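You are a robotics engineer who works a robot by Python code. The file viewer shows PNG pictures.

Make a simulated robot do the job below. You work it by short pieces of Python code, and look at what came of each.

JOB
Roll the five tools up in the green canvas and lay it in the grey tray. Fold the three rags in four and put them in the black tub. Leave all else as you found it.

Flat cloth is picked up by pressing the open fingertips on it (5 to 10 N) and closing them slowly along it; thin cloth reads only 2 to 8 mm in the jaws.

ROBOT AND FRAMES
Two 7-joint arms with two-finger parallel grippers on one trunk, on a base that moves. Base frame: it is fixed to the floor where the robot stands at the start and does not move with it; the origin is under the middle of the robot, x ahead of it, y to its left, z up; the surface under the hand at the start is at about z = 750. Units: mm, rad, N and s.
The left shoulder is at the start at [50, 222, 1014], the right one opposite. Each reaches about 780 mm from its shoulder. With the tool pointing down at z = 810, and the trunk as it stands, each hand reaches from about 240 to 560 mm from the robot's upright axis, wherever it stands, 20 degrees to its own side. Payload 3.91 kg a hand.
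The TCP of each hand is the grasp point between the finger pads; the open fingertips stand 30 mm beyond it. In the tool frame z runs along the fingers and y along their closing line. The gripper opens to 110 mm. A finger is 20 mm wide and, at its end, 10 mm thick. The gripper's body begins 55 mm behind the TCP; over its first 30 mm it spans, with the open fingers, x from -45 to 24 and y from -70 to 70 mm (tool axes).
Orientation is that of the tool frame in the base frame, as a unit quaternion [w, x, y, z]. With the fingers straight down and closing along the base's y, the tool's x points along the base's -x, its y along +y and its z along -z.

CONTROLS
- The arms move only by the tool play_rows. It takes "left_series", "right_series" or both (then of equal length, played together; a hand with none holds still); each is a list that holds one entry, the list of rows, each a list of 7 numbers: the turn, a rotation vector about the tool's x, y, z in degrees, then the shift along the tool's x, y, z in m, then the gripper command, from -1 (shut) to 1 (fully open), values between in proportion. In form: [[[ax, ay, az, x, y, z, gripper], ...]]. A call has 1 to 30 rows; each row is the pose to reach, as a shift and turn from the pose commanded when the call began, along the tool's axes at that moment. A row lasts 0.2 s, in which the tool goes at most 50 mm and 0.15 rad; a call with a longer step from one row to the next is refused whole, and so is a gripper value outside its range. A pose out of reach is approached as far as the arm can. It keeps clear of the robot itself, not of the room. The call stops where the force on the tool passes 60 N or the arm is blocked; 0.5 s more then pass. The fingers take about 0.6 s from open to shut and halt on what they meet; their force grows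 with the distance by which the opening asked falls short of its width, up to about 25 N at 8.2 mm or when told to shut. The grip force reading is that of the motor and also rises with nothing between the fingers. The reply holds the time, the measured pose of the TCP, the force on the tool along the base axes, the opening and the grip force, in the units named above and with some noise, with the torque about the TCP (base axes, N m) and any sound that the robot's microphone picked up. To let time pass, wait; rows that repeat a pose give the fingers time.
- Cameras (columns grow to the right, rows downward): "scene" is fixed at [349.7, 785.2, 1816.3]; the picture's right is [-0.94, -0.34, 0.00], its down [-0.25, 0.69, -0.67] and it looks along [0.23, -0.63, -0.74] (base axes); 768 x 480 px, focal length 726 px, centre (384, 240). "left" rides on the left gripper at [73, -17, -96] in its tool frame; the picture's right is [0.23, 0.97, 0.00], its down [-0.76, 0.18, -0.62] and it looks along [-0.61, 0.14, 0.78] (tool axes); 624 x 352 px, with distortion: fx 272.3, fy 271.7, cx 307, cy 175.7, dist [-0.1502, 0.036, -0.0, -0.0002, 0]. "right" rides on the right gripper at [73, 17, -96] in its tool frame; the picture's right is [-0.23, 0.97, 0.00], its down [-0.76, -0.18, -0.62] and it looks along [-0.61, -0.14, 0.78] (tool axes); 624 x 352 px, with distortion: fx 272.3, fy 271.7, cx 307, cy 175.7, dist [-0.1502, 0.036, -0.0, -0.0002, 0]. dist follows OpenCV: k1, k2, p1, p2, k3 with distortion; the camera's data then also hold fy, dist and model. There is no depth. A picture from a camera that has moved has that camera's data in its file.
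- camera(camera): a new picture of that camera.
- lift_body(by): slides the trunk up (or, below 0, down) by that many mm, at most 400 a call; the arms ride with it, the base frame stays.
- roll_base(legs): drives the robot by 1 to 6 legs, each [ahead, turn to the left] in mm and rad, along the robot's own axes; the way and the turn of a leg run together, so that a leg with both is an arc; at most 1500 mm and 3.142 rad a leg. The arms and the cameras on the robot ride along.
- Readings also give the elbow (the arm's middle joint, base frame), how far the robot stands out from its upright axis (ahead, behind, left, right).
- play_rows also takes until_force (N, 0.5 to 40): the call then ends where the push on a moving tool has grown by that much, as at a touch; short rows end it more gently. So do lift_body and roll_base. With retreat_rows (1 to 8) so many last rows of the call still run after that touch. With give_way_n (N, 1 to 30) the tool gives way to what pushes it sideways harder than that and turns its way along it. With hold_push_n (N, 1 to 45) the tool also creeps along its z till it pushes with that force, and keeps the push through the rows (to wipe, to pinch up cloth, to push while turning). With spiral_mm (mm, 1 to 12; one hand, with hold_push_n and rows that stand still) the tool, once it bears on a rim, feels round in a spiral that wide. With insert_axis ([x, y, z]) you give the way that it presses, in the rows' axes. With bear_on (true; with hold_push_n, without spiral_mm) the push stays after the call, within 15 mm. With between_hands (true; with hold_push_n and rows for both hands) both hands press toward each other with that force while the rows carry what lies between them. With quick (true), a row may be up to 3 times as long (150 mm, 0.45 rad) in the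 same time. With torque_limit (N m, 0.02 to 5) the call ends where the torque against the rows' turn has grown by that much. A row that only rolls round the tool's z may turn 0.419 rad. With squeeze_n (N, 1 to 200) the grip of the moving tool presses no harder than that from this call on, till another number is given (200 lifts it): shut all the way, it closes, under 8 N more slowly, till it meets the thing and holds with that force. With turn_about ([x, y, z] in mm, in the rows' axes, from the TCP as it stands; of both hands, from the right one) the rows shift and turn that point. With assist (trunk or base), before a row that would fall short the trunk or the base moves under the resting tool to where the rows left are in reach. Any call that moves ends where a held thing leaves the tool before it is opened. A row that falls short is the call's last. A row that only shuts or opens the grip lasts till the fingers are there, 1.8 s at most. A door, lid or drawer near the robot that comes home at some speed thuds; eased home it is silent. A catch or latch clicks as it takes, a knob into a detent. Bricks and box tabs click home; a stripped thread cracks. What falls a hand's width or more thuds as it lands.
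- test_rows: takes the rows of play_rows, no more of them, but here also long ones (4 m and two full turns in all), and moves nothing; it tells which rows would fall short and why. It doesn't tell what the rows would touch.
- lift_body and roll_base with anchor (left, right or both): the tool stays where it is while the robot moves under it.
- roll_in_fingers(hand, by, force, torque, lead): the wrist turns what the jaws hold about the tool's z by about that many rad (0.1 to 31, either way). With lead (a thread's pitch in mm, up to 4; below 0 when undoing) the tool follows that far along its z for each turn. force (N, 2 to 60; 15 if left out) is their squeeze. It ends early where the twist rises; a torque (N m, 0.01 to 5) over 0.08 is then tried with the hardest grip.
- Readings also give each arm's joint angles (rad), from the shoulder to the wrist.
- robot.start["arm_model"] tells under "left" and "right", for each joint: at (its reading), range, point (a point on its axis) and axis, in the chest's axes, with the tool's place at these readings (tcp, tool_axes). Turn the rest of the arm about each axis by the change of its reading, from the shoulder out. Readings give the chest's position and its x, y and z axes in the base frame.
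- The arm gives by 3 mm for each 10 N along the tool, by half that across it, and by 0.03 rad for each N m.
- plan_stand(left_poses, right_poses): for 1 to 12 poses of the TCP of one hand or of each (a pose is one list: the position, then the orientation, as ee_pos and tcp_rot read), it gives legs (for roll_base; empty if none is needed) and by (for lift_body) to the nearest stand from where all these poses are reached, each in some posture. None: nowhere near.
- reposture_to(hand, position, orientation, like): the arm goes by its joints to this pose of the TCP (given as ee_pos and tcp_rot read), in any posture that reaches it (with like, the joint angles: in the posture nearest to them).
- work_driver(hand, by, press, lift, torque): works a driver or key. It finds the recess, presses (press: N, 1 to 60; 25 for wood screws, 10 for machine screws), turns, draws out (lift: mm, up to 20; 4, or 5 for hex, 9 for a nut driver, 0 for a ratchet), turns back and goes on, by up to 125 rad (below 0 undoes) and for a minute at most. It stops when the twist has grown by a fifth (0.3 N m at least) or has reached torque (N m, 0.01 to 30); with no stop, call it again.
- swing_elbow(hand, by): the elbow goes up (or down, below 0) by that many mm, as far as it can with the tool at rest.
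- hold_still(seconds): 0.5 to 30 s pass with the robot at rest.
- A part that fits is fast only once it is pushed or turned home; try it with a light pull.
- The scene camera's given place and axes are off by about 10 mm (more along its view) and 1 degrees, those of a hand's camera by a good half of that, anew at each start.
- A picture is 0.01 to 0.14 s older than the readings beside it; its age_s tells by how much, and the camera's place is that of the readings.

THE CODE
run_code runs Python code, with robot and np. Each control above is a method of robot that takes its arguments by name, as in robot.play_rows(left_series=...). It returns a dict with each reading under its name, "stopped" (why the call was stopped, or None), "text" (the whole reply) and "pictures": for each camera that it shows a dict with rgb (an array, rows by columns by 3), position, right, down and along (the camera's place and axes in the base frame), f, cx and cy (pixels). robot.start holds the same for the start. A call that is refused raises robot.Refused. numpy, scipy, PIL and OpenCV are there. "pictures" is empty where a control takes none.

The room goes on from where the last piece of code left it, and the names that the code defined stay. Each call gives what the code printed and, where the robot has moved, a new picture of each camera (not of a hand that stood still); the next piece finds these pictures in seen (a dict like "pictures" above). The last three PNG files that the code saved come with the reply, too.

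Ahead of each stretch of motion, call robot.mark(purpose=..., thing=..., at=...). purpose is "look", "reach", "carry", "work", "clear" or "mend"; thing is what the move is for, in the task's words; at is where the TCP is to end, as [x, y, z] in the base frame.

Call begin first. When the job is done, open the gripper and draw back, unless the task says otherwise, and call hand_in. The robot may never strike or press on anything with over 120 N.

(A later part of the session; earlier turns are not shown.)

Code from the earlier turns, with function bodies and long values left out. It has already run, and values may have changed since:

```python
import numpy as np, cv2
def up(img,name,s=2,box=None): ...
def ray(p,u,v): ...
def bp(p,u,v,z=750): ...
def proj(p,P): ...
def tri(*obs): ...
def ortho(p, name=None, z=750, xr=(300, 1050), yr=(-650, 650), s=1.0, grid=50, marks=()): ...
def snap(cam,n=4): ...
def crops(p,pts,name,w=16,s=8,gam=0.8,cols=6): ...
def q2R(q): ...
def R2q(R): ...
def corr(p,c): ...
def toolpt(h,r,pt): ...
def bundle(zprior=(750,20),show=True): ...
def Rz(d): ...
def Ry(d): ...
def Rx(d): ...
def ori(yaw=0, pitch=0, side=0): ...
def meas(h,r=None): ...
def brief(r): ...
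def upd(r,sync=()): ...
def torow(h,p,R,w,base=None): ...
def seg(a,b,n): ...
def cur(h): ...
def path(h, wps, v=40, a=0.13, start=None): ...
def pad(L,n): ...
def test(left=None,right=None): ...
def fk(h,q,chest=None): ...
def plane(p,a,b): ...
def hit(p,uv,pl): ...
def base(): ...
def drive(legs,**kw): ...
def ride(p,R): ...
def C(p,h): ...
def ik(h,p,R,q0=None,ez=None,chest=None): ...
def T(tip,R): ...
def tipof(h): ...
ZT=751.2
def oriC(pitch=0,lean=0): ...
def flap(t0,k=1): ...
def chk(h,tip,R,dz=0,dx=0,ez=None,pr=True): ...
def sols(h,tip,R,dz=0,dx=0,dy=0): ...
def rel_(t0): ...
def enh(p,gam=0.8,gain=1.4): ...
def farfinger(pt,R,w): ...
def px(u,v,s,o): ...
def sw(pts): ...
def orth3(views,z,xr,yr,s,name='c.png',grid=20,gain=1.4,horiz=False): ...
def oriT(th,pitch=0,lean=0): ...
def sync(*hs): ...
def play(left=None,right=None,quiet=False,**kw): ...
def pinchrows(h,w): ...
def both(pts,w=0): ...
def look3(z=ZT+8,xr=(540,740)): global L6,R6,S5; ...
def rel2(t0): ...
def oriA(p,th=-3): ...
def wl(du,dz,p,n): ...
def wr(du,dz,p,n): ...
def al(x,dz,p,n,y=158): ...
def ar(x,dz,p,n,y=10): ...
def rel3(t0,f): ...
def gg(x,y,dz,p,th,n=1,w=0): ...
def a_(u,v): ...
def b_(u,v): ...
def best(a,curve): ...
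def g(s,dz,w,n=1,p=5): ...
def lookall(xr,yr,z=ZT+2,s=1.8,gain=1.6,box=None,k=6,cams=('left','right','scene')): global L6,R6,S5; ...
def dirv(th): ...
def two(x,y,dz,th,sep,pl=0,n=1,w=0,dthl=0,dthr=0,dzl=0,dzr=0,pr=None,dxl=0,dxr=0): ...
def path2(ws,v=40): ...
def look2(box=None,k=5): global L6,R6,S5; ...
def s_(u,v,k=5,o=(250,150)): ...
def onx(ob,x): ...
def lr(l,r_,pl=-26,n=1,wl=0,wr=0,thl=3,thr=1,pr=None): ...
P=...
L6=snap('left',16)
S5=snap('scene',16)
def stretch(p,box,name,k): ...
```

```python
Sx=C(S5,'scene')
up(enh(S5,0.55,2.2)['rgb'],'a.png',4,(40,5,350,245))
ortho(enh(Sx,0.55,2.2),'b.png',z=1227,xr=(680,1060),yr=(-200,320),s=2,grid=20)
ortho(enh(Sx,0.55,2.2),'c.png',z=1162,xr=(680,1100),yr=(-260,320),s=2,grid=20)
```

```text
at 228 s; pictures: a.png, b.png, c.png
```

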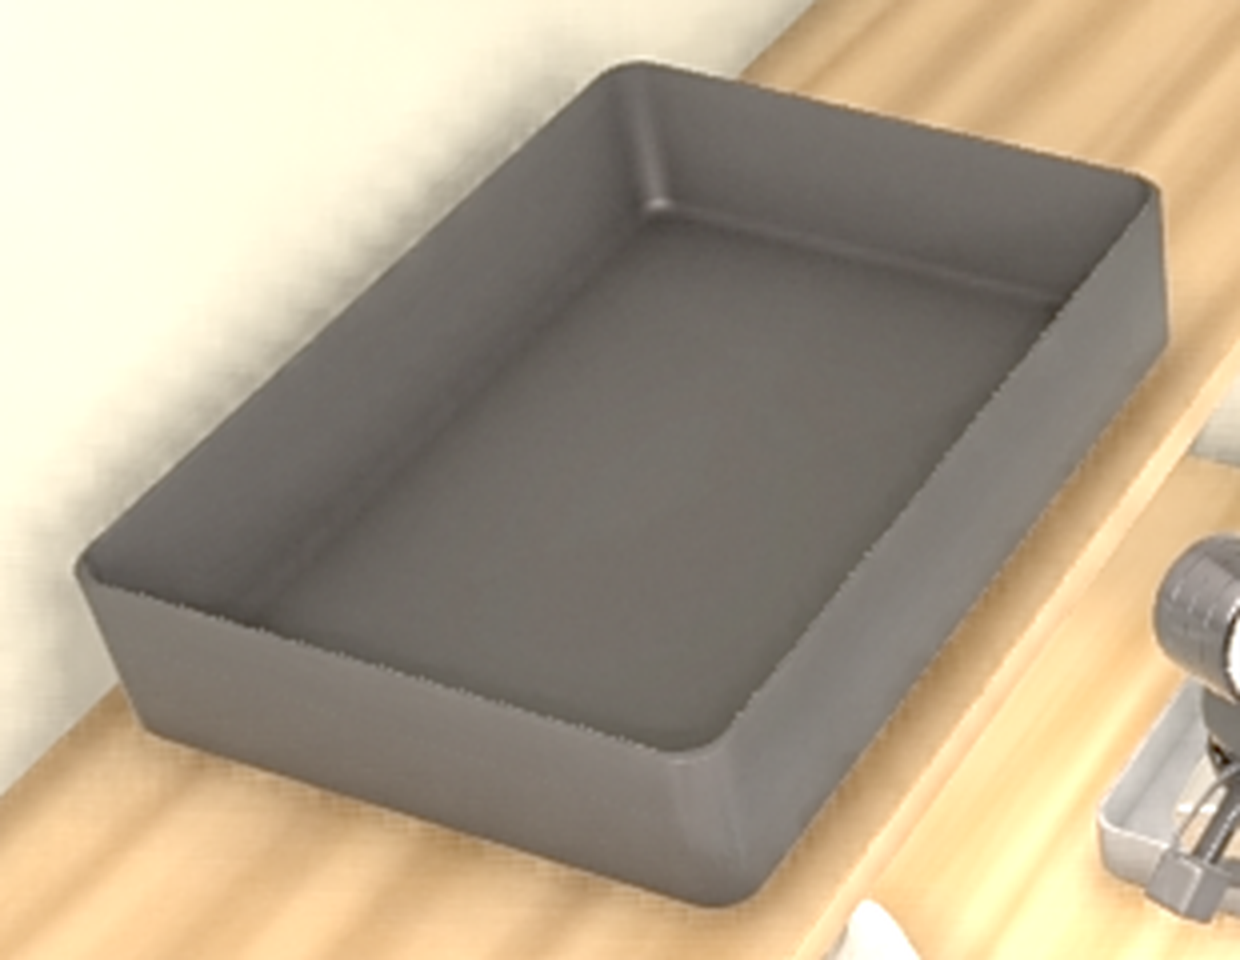

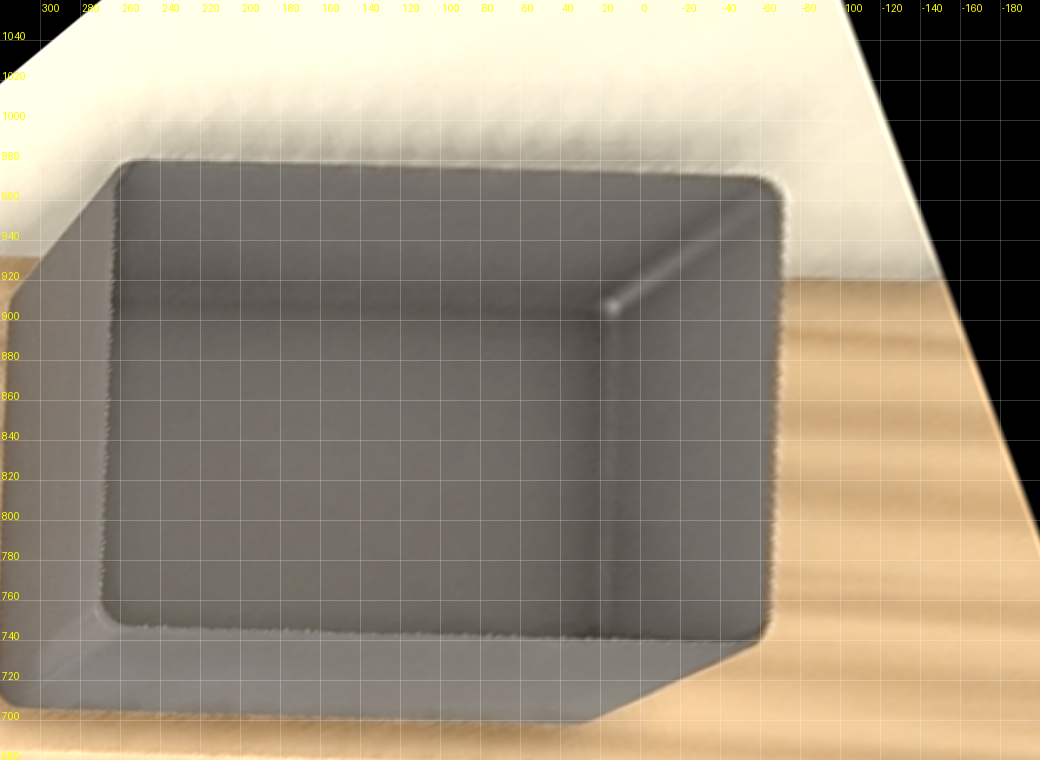

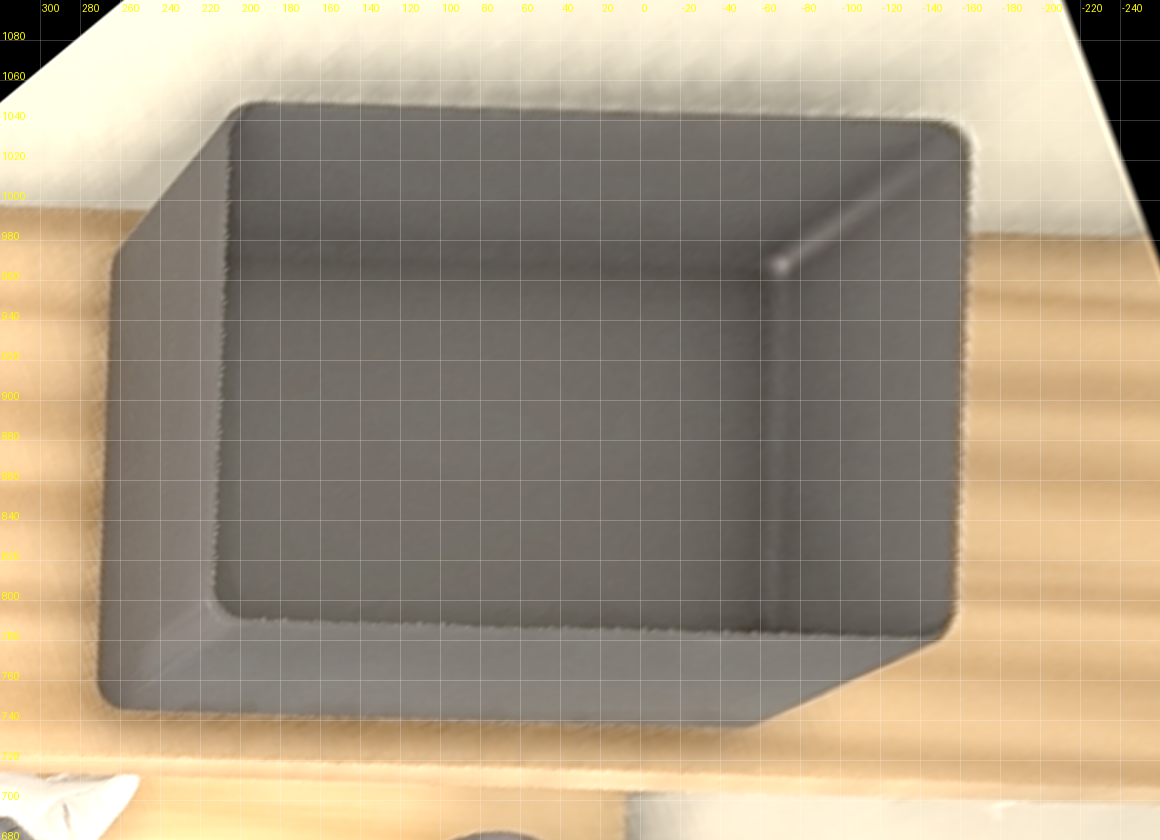

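```python
def ga(x,y,dz,p=0,th=0,n=1,w=0): R=oriA(p,th);return (T([x,y,ZT+dz],R),R,w,n)
def gy(x,y,dz,yaw,pitch=0,n=1,w=0,side=0): R=ori(yaw,pitch,side);return (T([x,y,ZT+dz],R),R,w,n)
WR=[gy(575,50,62,-22,-3,1,66),gy(549,83,26,1,0,2,70),gy(548,85,11,3,0,1,70),gy(548,85,3.5,3,0,1,70)]
WL=[gg(640,300,60,14,0,6,50)]
test(left=path('left',WL),right=path('right',WR))
robot.mark(purpose='reach',thing='blue rag',at=[548,85,783])
r=play(left=path('left',WL),right=path('right',WR))
robot.mark(purpose='work',thing='blue rag',at=[548,85,783])
r=play(right=path('right',[(None,None,70,2),(None,None,16,6),(None,None,0),(None,None,0)]),hold_push_n=9)
lookall((440,720),(-110,290))
```

```text
every row is in reach
t=231.4 stopped=None base=[270.9, 112.7, 0.003]
 left p=[633.6, 300.5, 840.4] F=[1.9, 0.1, 1.0] w=50.0 ff=0.1 el=[492.0, 571.0, 1052.9] q=[1.84, 1.0, -1.81, 2.33, 1.43, -1.41, -0.24]
 right p=[547.7, 85.1, 784.9] F=[-1.0, 0.8, 0.5] w=69.8 ff=0.0 el=[608.0, -187.0, 1051.0] q=[1.73, 0.31, -1.84, 2.19, -1.57, 1.3, -1.33]
t=235.0 stopped=None base=[270.9, 112.7, 0.003]
 left p=[633.3, 300.5, 840.5] F=[1.9, 0.1, 1.1] w=50.0 ff=0.0 el=[492.0, 571.0, 1052.9] q=[1.84, 1.0, -1.81, 2.33, 1.43, -1.4, -0.24]
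 right p=[547.6, 86.1, 782.5] F=[0.3, 0.3, 8.7] w=12.0 ff=23.2 el=[609.0, -185.0, 1050.0] q=[1.72, 0.3, -1.85, 2.18, -1.58, 1.3, -1.33]
scene crop (271, 246, 497, 471) 5.3097345132743365
at 235 s; pictures: scene, right, left, a.png, b.png, c.png
```

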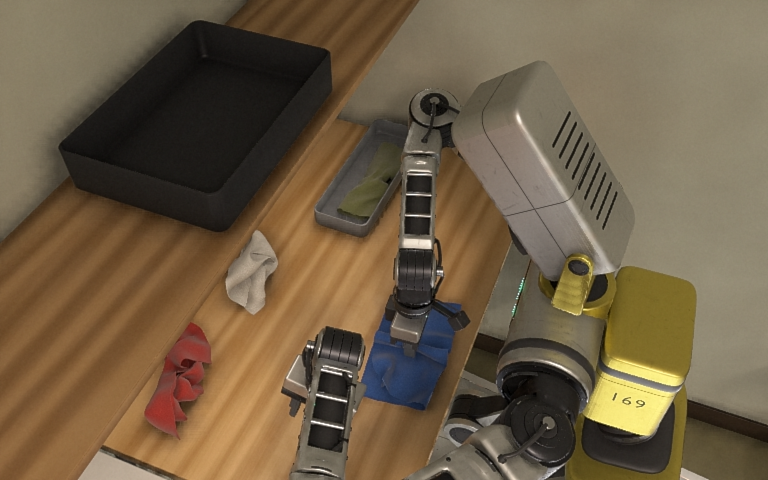

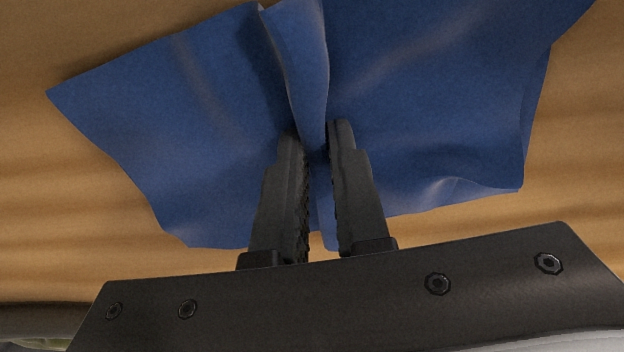

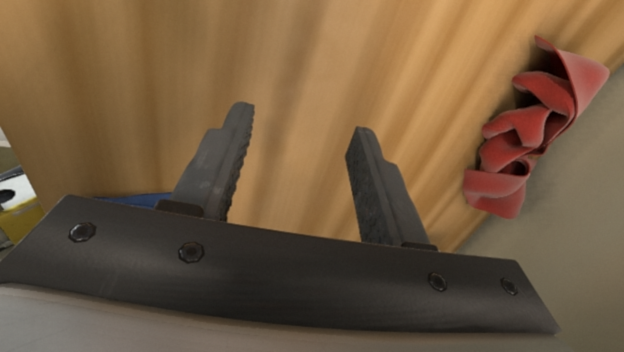

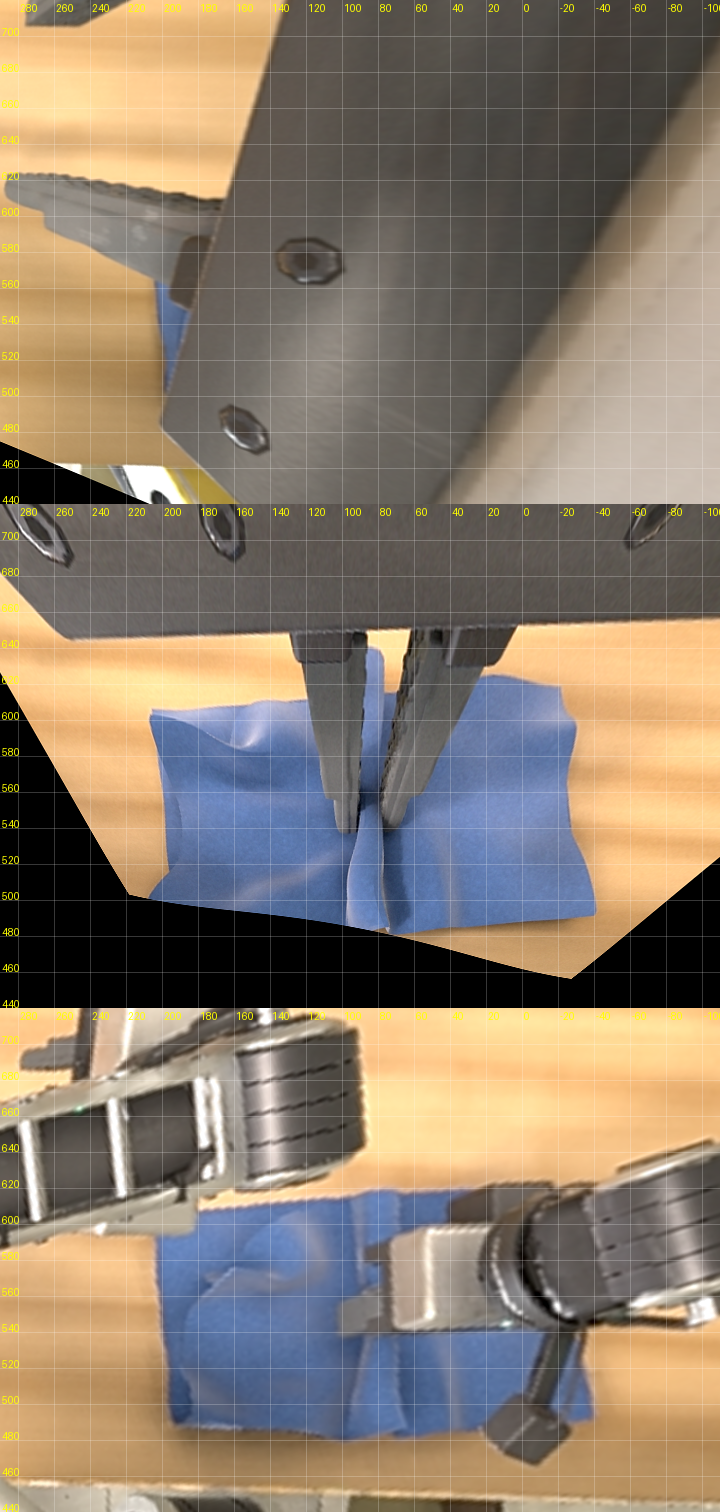

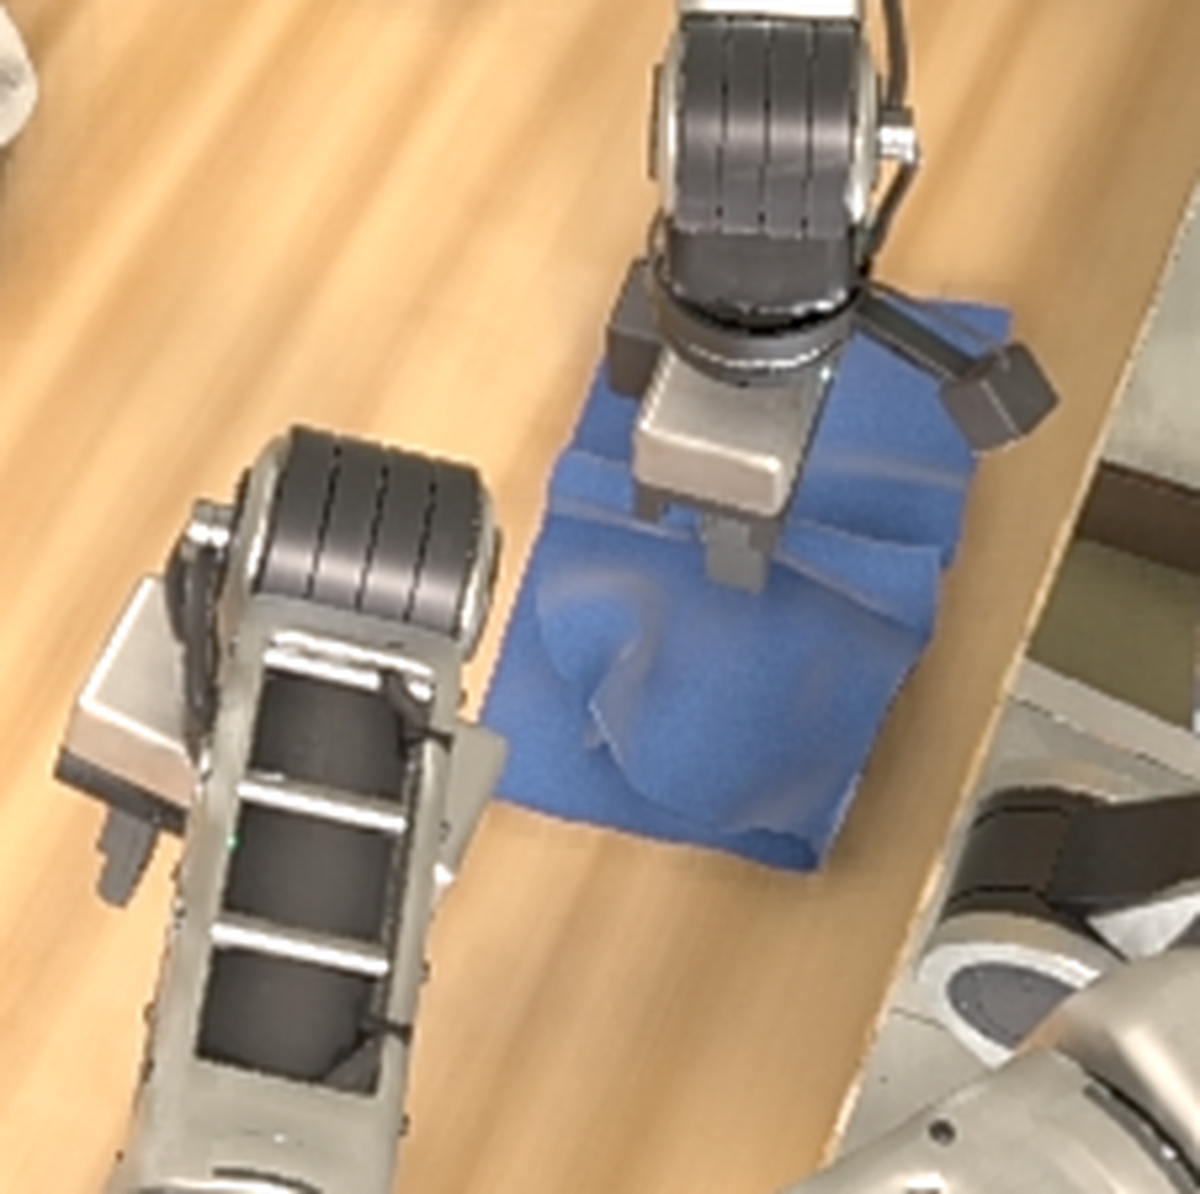

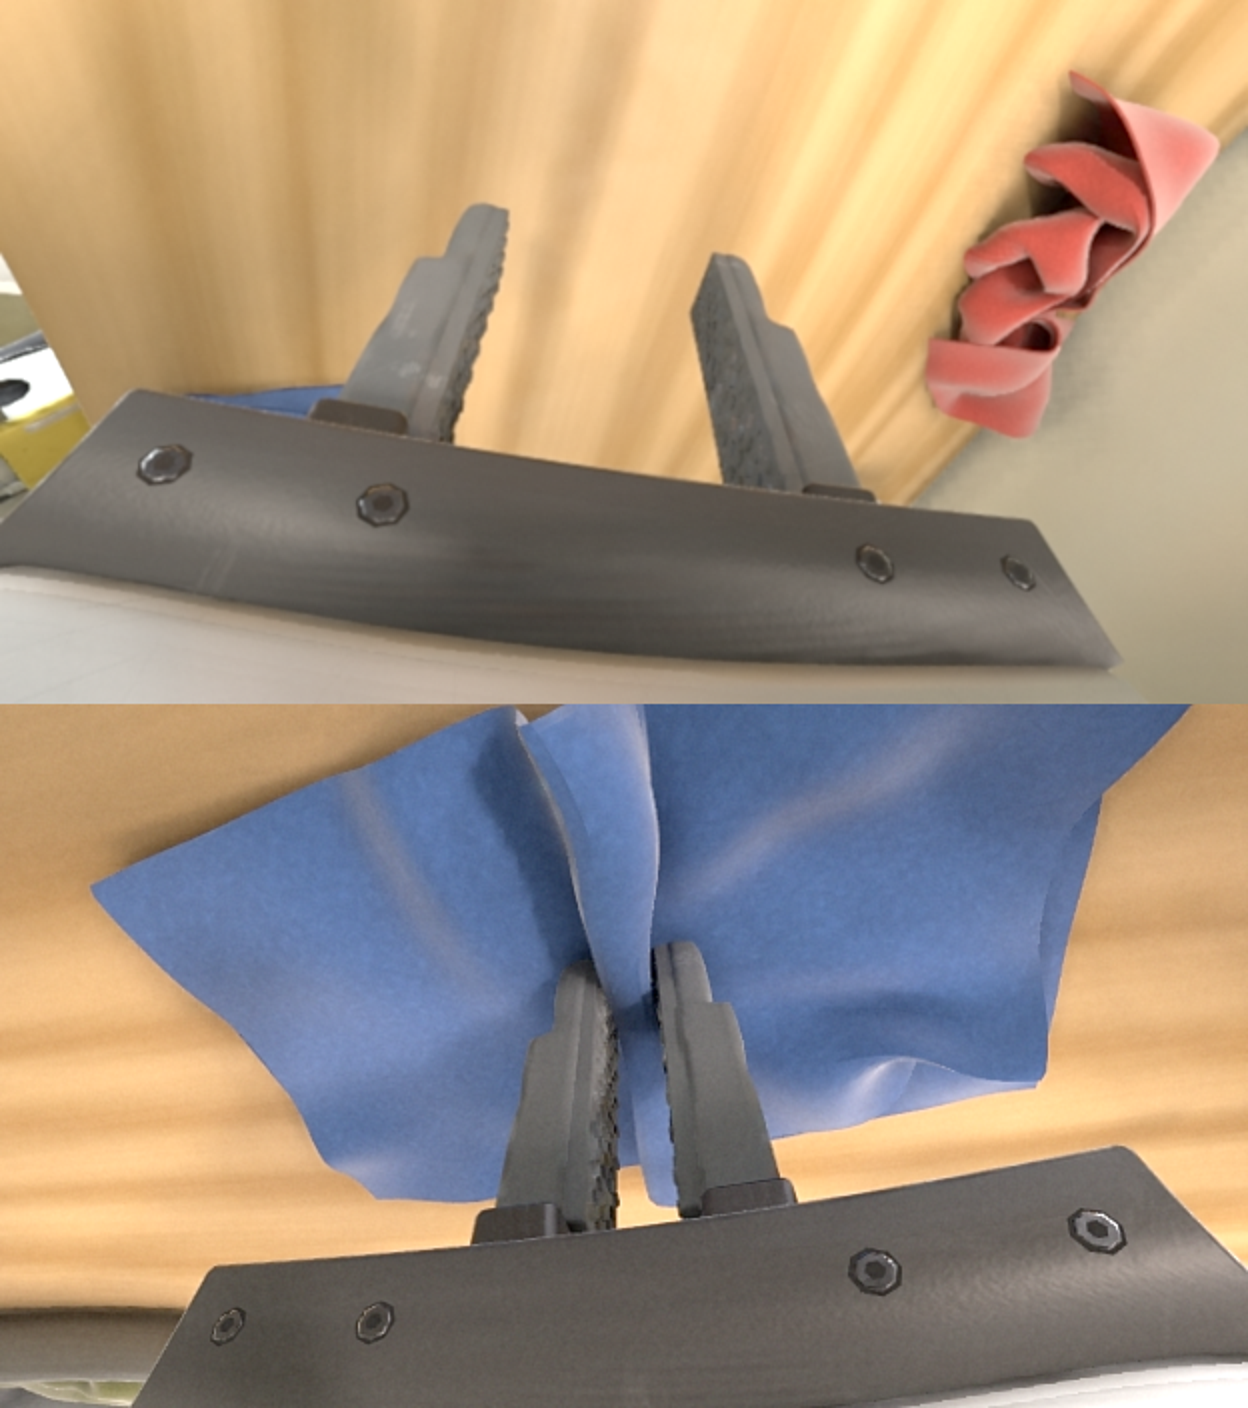

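```python
robot.mark(purpose='work',thing='blue rag',at=[556,86,926])
r=play(right=path('right',[gy(548,86,14,3,0,1,0),gy(552,86,90,3,0,3,0),gy(556,86,145,3,0,2,0)]))
look2((320,220,500,420),6)
```

```text
t=236.8 stopped=None base=[270.9, 112.7, 0.003]
 left p=[633.5, 300.6, 840.4] F=[1.9, 0.1, 1.0] w=50.0 ff=0.0 el=[492.0, 571.0, 1052.9] q=[1.84, 1.0, -1.81, 2.33, 1.43, -1.41, -0.24]
 right p=[555.2, 85.1, 927.0] F=[0.2, 0.0, -0.1] w=4.0 ff=3.3 el=[584.0, -203.0, 1122.0] q=[1.97, 0.37, -1.54, 2.11, -1.17, 1.52, -1.46]
at 238 s; pictures: scene, right, b.png, c.png
```

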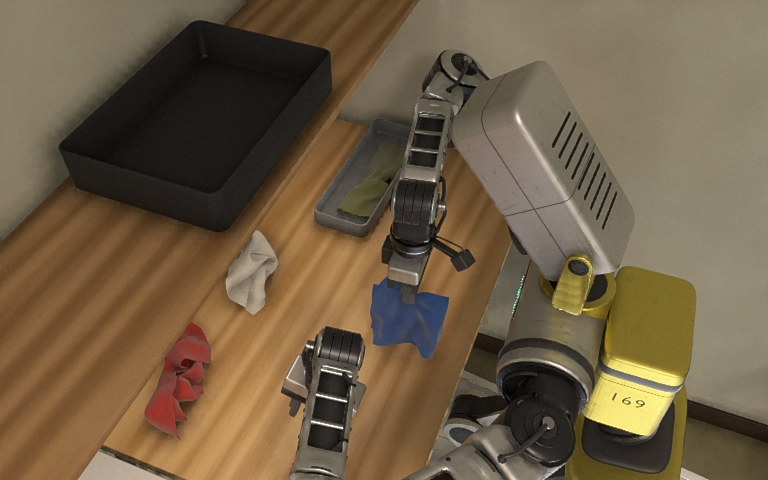

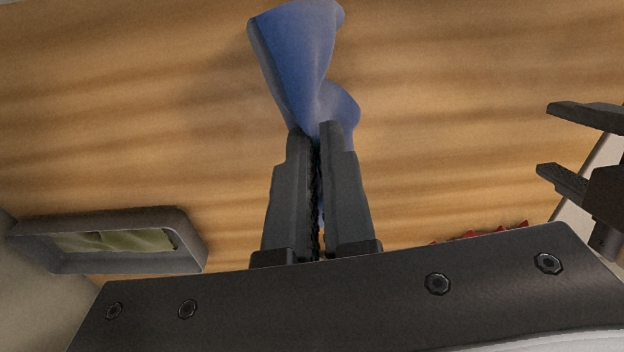

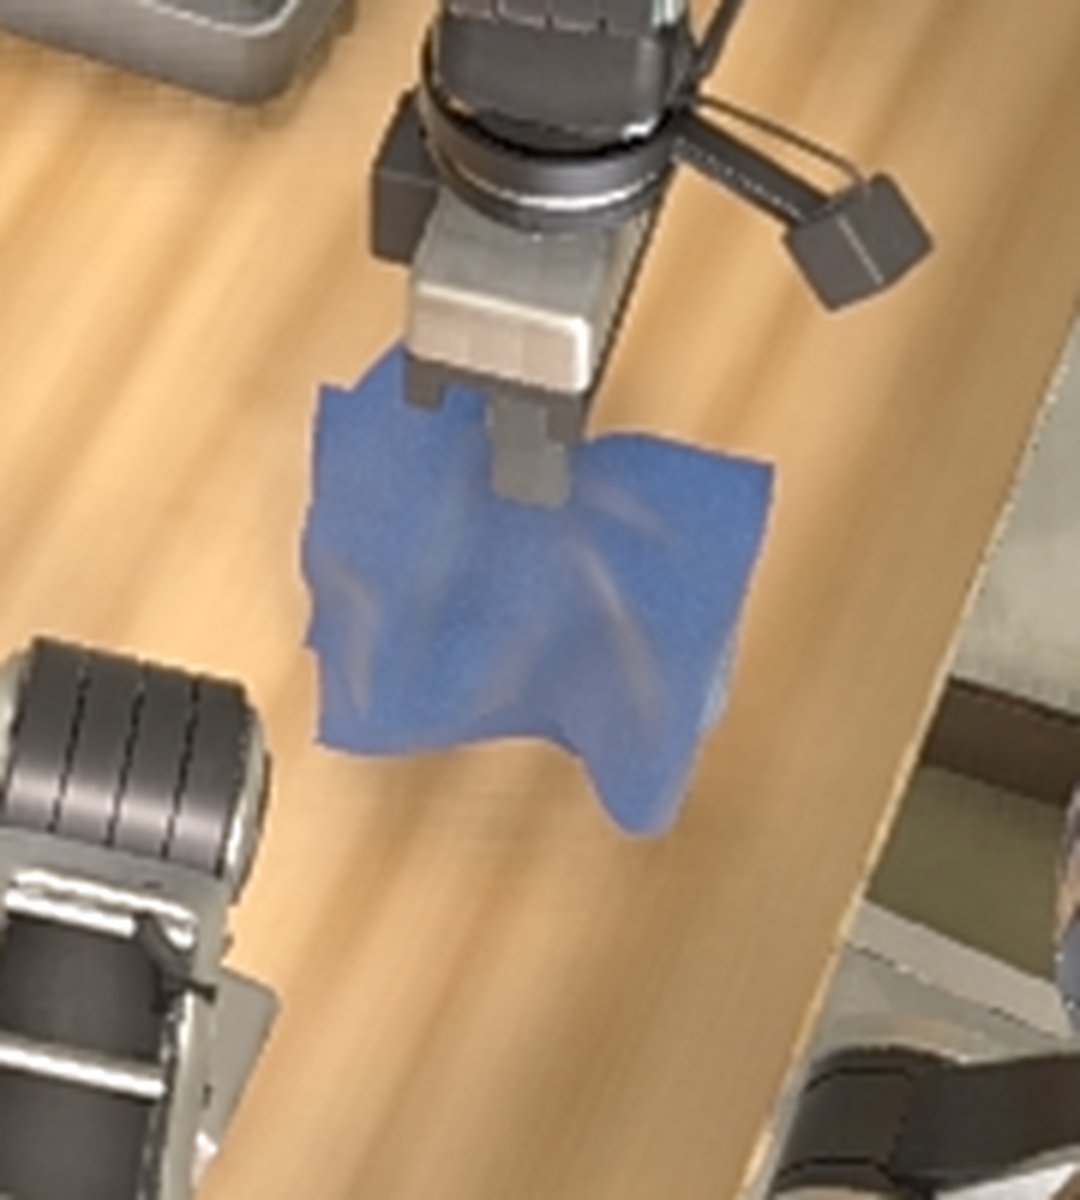

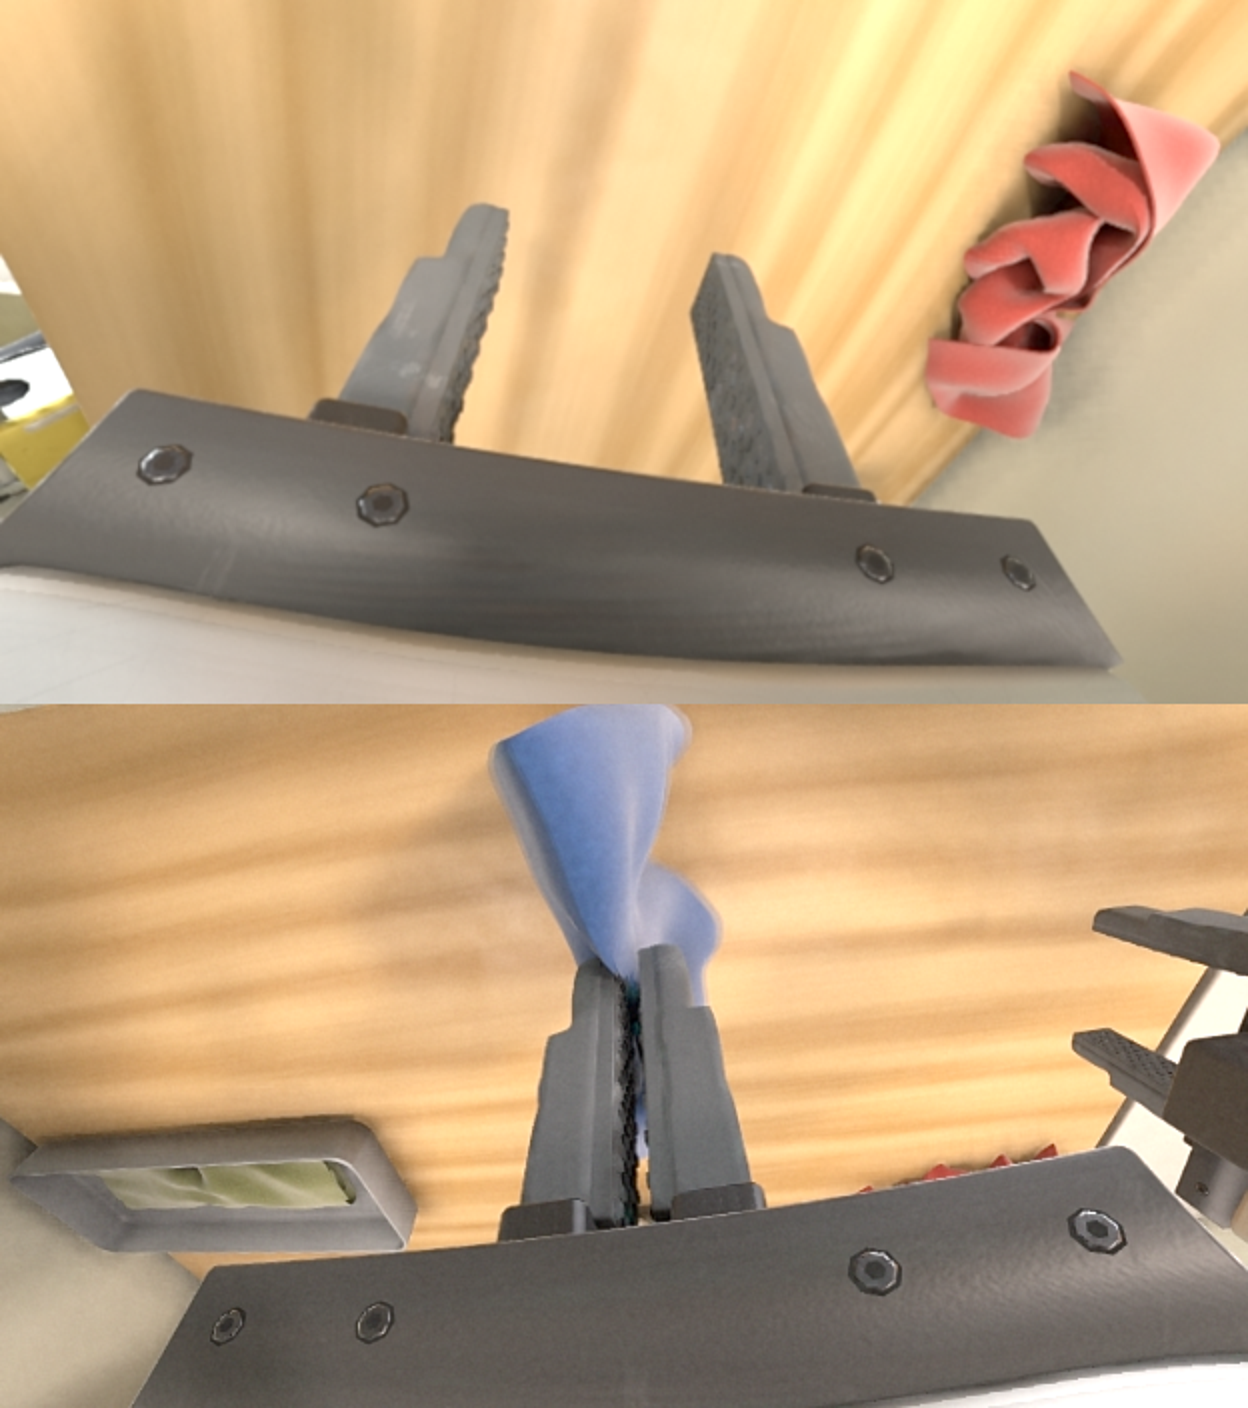

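```python
S5=snap('scene',16);R6=snap('right',6)
stretch(S5,(360,270,460,370),'b.png',11);up(enh(R6,.7,1.7)['rgb'],'a.png',4,(200,0,420,270))
Sx=C(S5,'scene')
def ony(ob,y):
    o,d=ray(*ob);return (o+d*(y-o[1])/d[1]-[0,0,ZT]).round(1)
for uv in [(772,465),(320,385),(318,742),(305,645),(640,835),(540,735)]: print(uv,ony((Sx,*px(*uv,6,(320,220))),90))
```

```text
(772, 465) [490.4  90.  178.4]
(320, 385) [616.6  90.  158.3]
(318, 742) [618.7  90.  -11.4]
(305, 645) [622.3  90.   36.2]
(640, 835) [517.6  90.   -8.7]
(540, 735) [549.7  90.   26.5]
at 238 s; pictures: b.png, a.png
```

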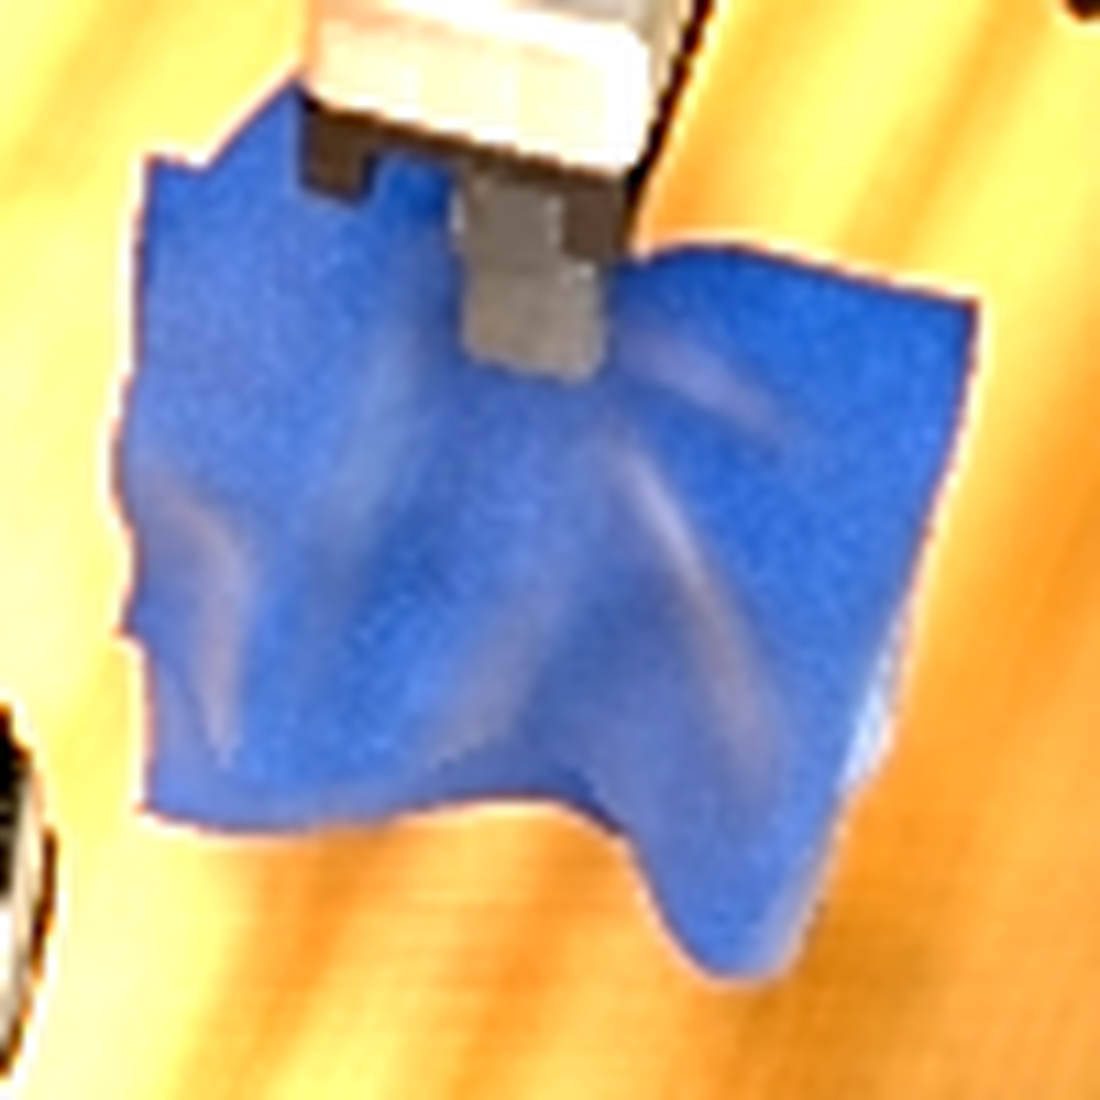

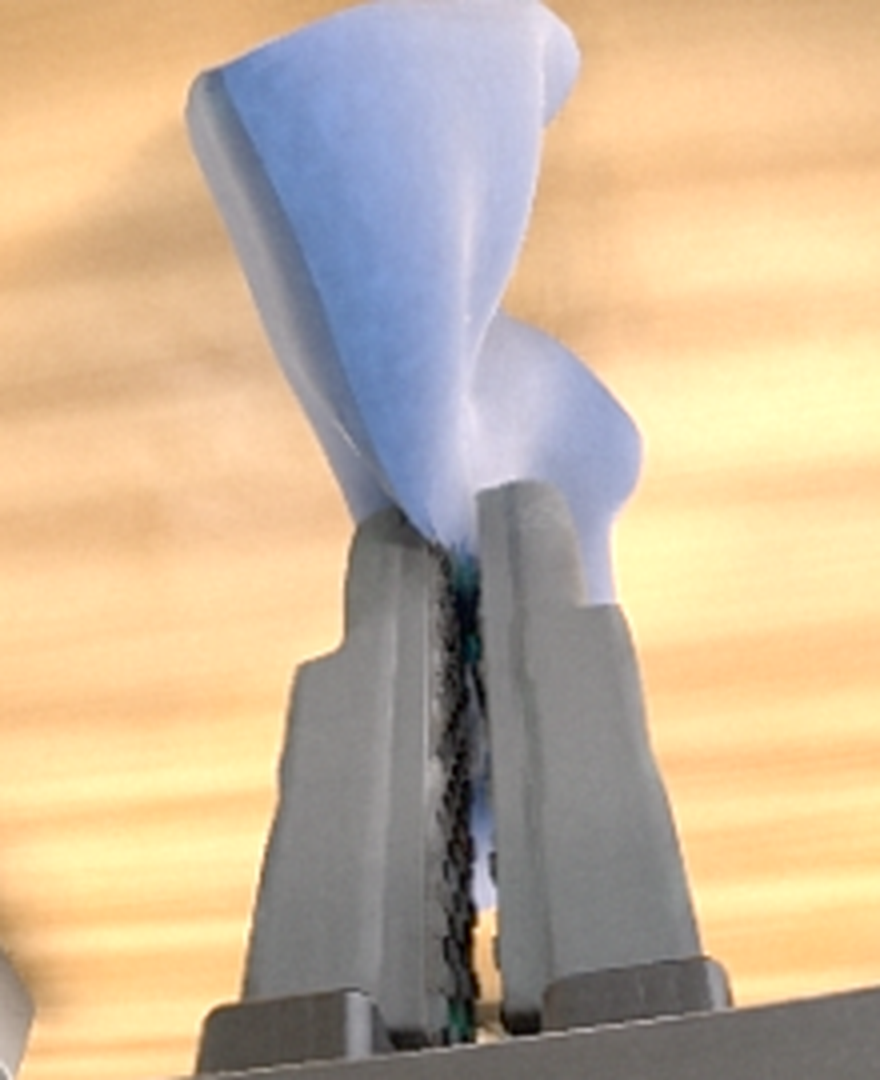

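```python
robot.mark(purpose='carry',thing='blue rag',at=[885,40,1352])
r=robot.lift_body(by=215);upd(r,('left','right'));brief(r);print(r['chest position'],r['trunk travel left (down, up)'] if 'trunk travel left (down, up)' in r else '')
def gz(x,y,z,p,th,n=1,w=0): return gg(x,y,z-ZT,p,th,n,w)
W=[gz(600,70,1240,0,55,1),gz(655,52,1350,6,12,1),gz(720,44,1378,18,-1.5,1),gz(840,40,1372,37,-1.5,1),gz(905,40,1328,37,-1.5,1)]
W2=[gz(922,40,1296,36,-1.5,1),gz(912,40,1274,34,-1.5,1),gz(830,40,1186,10,-1.5,1),gz(805,40,1172,4,-1.5,1)]
test(right=path('right',W+W2));print(len(path('right',W)))
```

```text
t=241.4 stopped=None base=[270.9, 112.7, 0.003]
 left p=[633.6, 300.7, 1055.3] F=[2.0, 0.1, 0.1] w=50.0 ff=0.2 el=[492.0, 571.0, 1269.0] q=[1.85, 1.01, -1.82, 2.33, 1.43, -1.4, -0.24]
 right p=[555.4, 85.3, 1140.8] F=[0.9, 0.5, 0.5] w=4.0 ff=3.0 el=[584.0, -202.0, 1337.0] q=[1.98, 0.36, -1.55, 2.11, -1.16, 1.52, -1.46]
[271.7, 107.5, 1224.5] [-468.0, 15.0]
every row is in reach
20
at 242 s; pictures: scene, right, left
```

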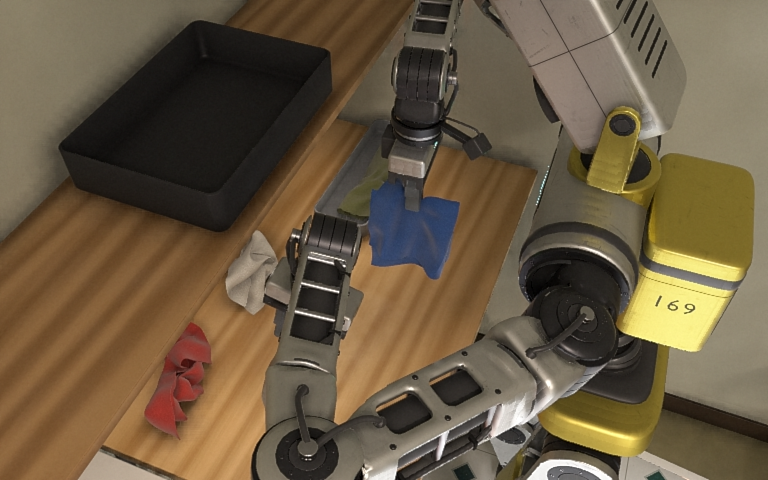

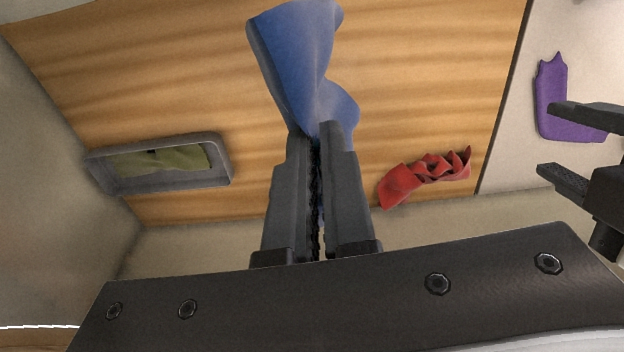

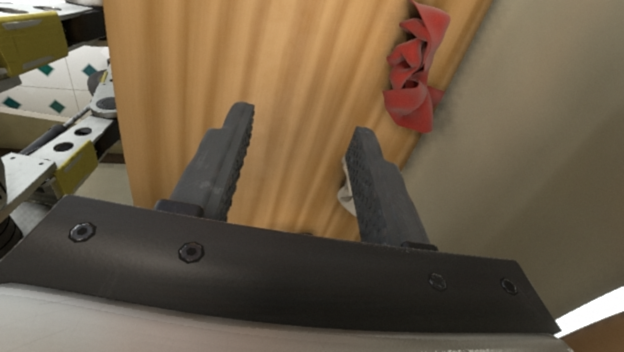

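```python
S5=snap('scene',12);stretch(S5,(355,175,475,290),'a.png',9)
Lhi=snap('left',6);Rhi=snap('right',6);Shi=S5
r=play(right=path('right',[gz(600,70,1240,0,55,1),gz(655,52,1350,6,12,1),gz(720,44,1378,18,-1.5,1),gz(835,40,1374,36,-1.5,1),gz(872,40,1356,37,-1.5,1)]))
R6=snap('right',6);S5=snap('scene',8)
up(enh(R6,.55,2.2)['rgb'],'c.png',2);up(enh(S5,0.6,1.8)['rgb'],'b.png',4,(40,0,350,245))
```

```text
t=246.0 stopped=None base=[270.9, 112.7, 0.003]
 left p=[633.6, 300.7, 1056.0] F=[0.8, -0.8, 1.2] w=50.0 ff=0.1 el=[492.0, 571.0, 1270.0] q=[1.85, 1.0, -1.82, 2.33, 1.43, -1.4, -0.24]
 right p=[854.9, 39.7, 1379.6] F=[0.3, 3.0, 1.3] w=3.0 ff=24.9 el=[543.0, -136.0, 1425.0] q=[2.32, 0.14, -1.84, 0.91, -1.34, 1.46, -0.8]
at 249 s; pictures: scene, right, a.png, c.png, b.png
```

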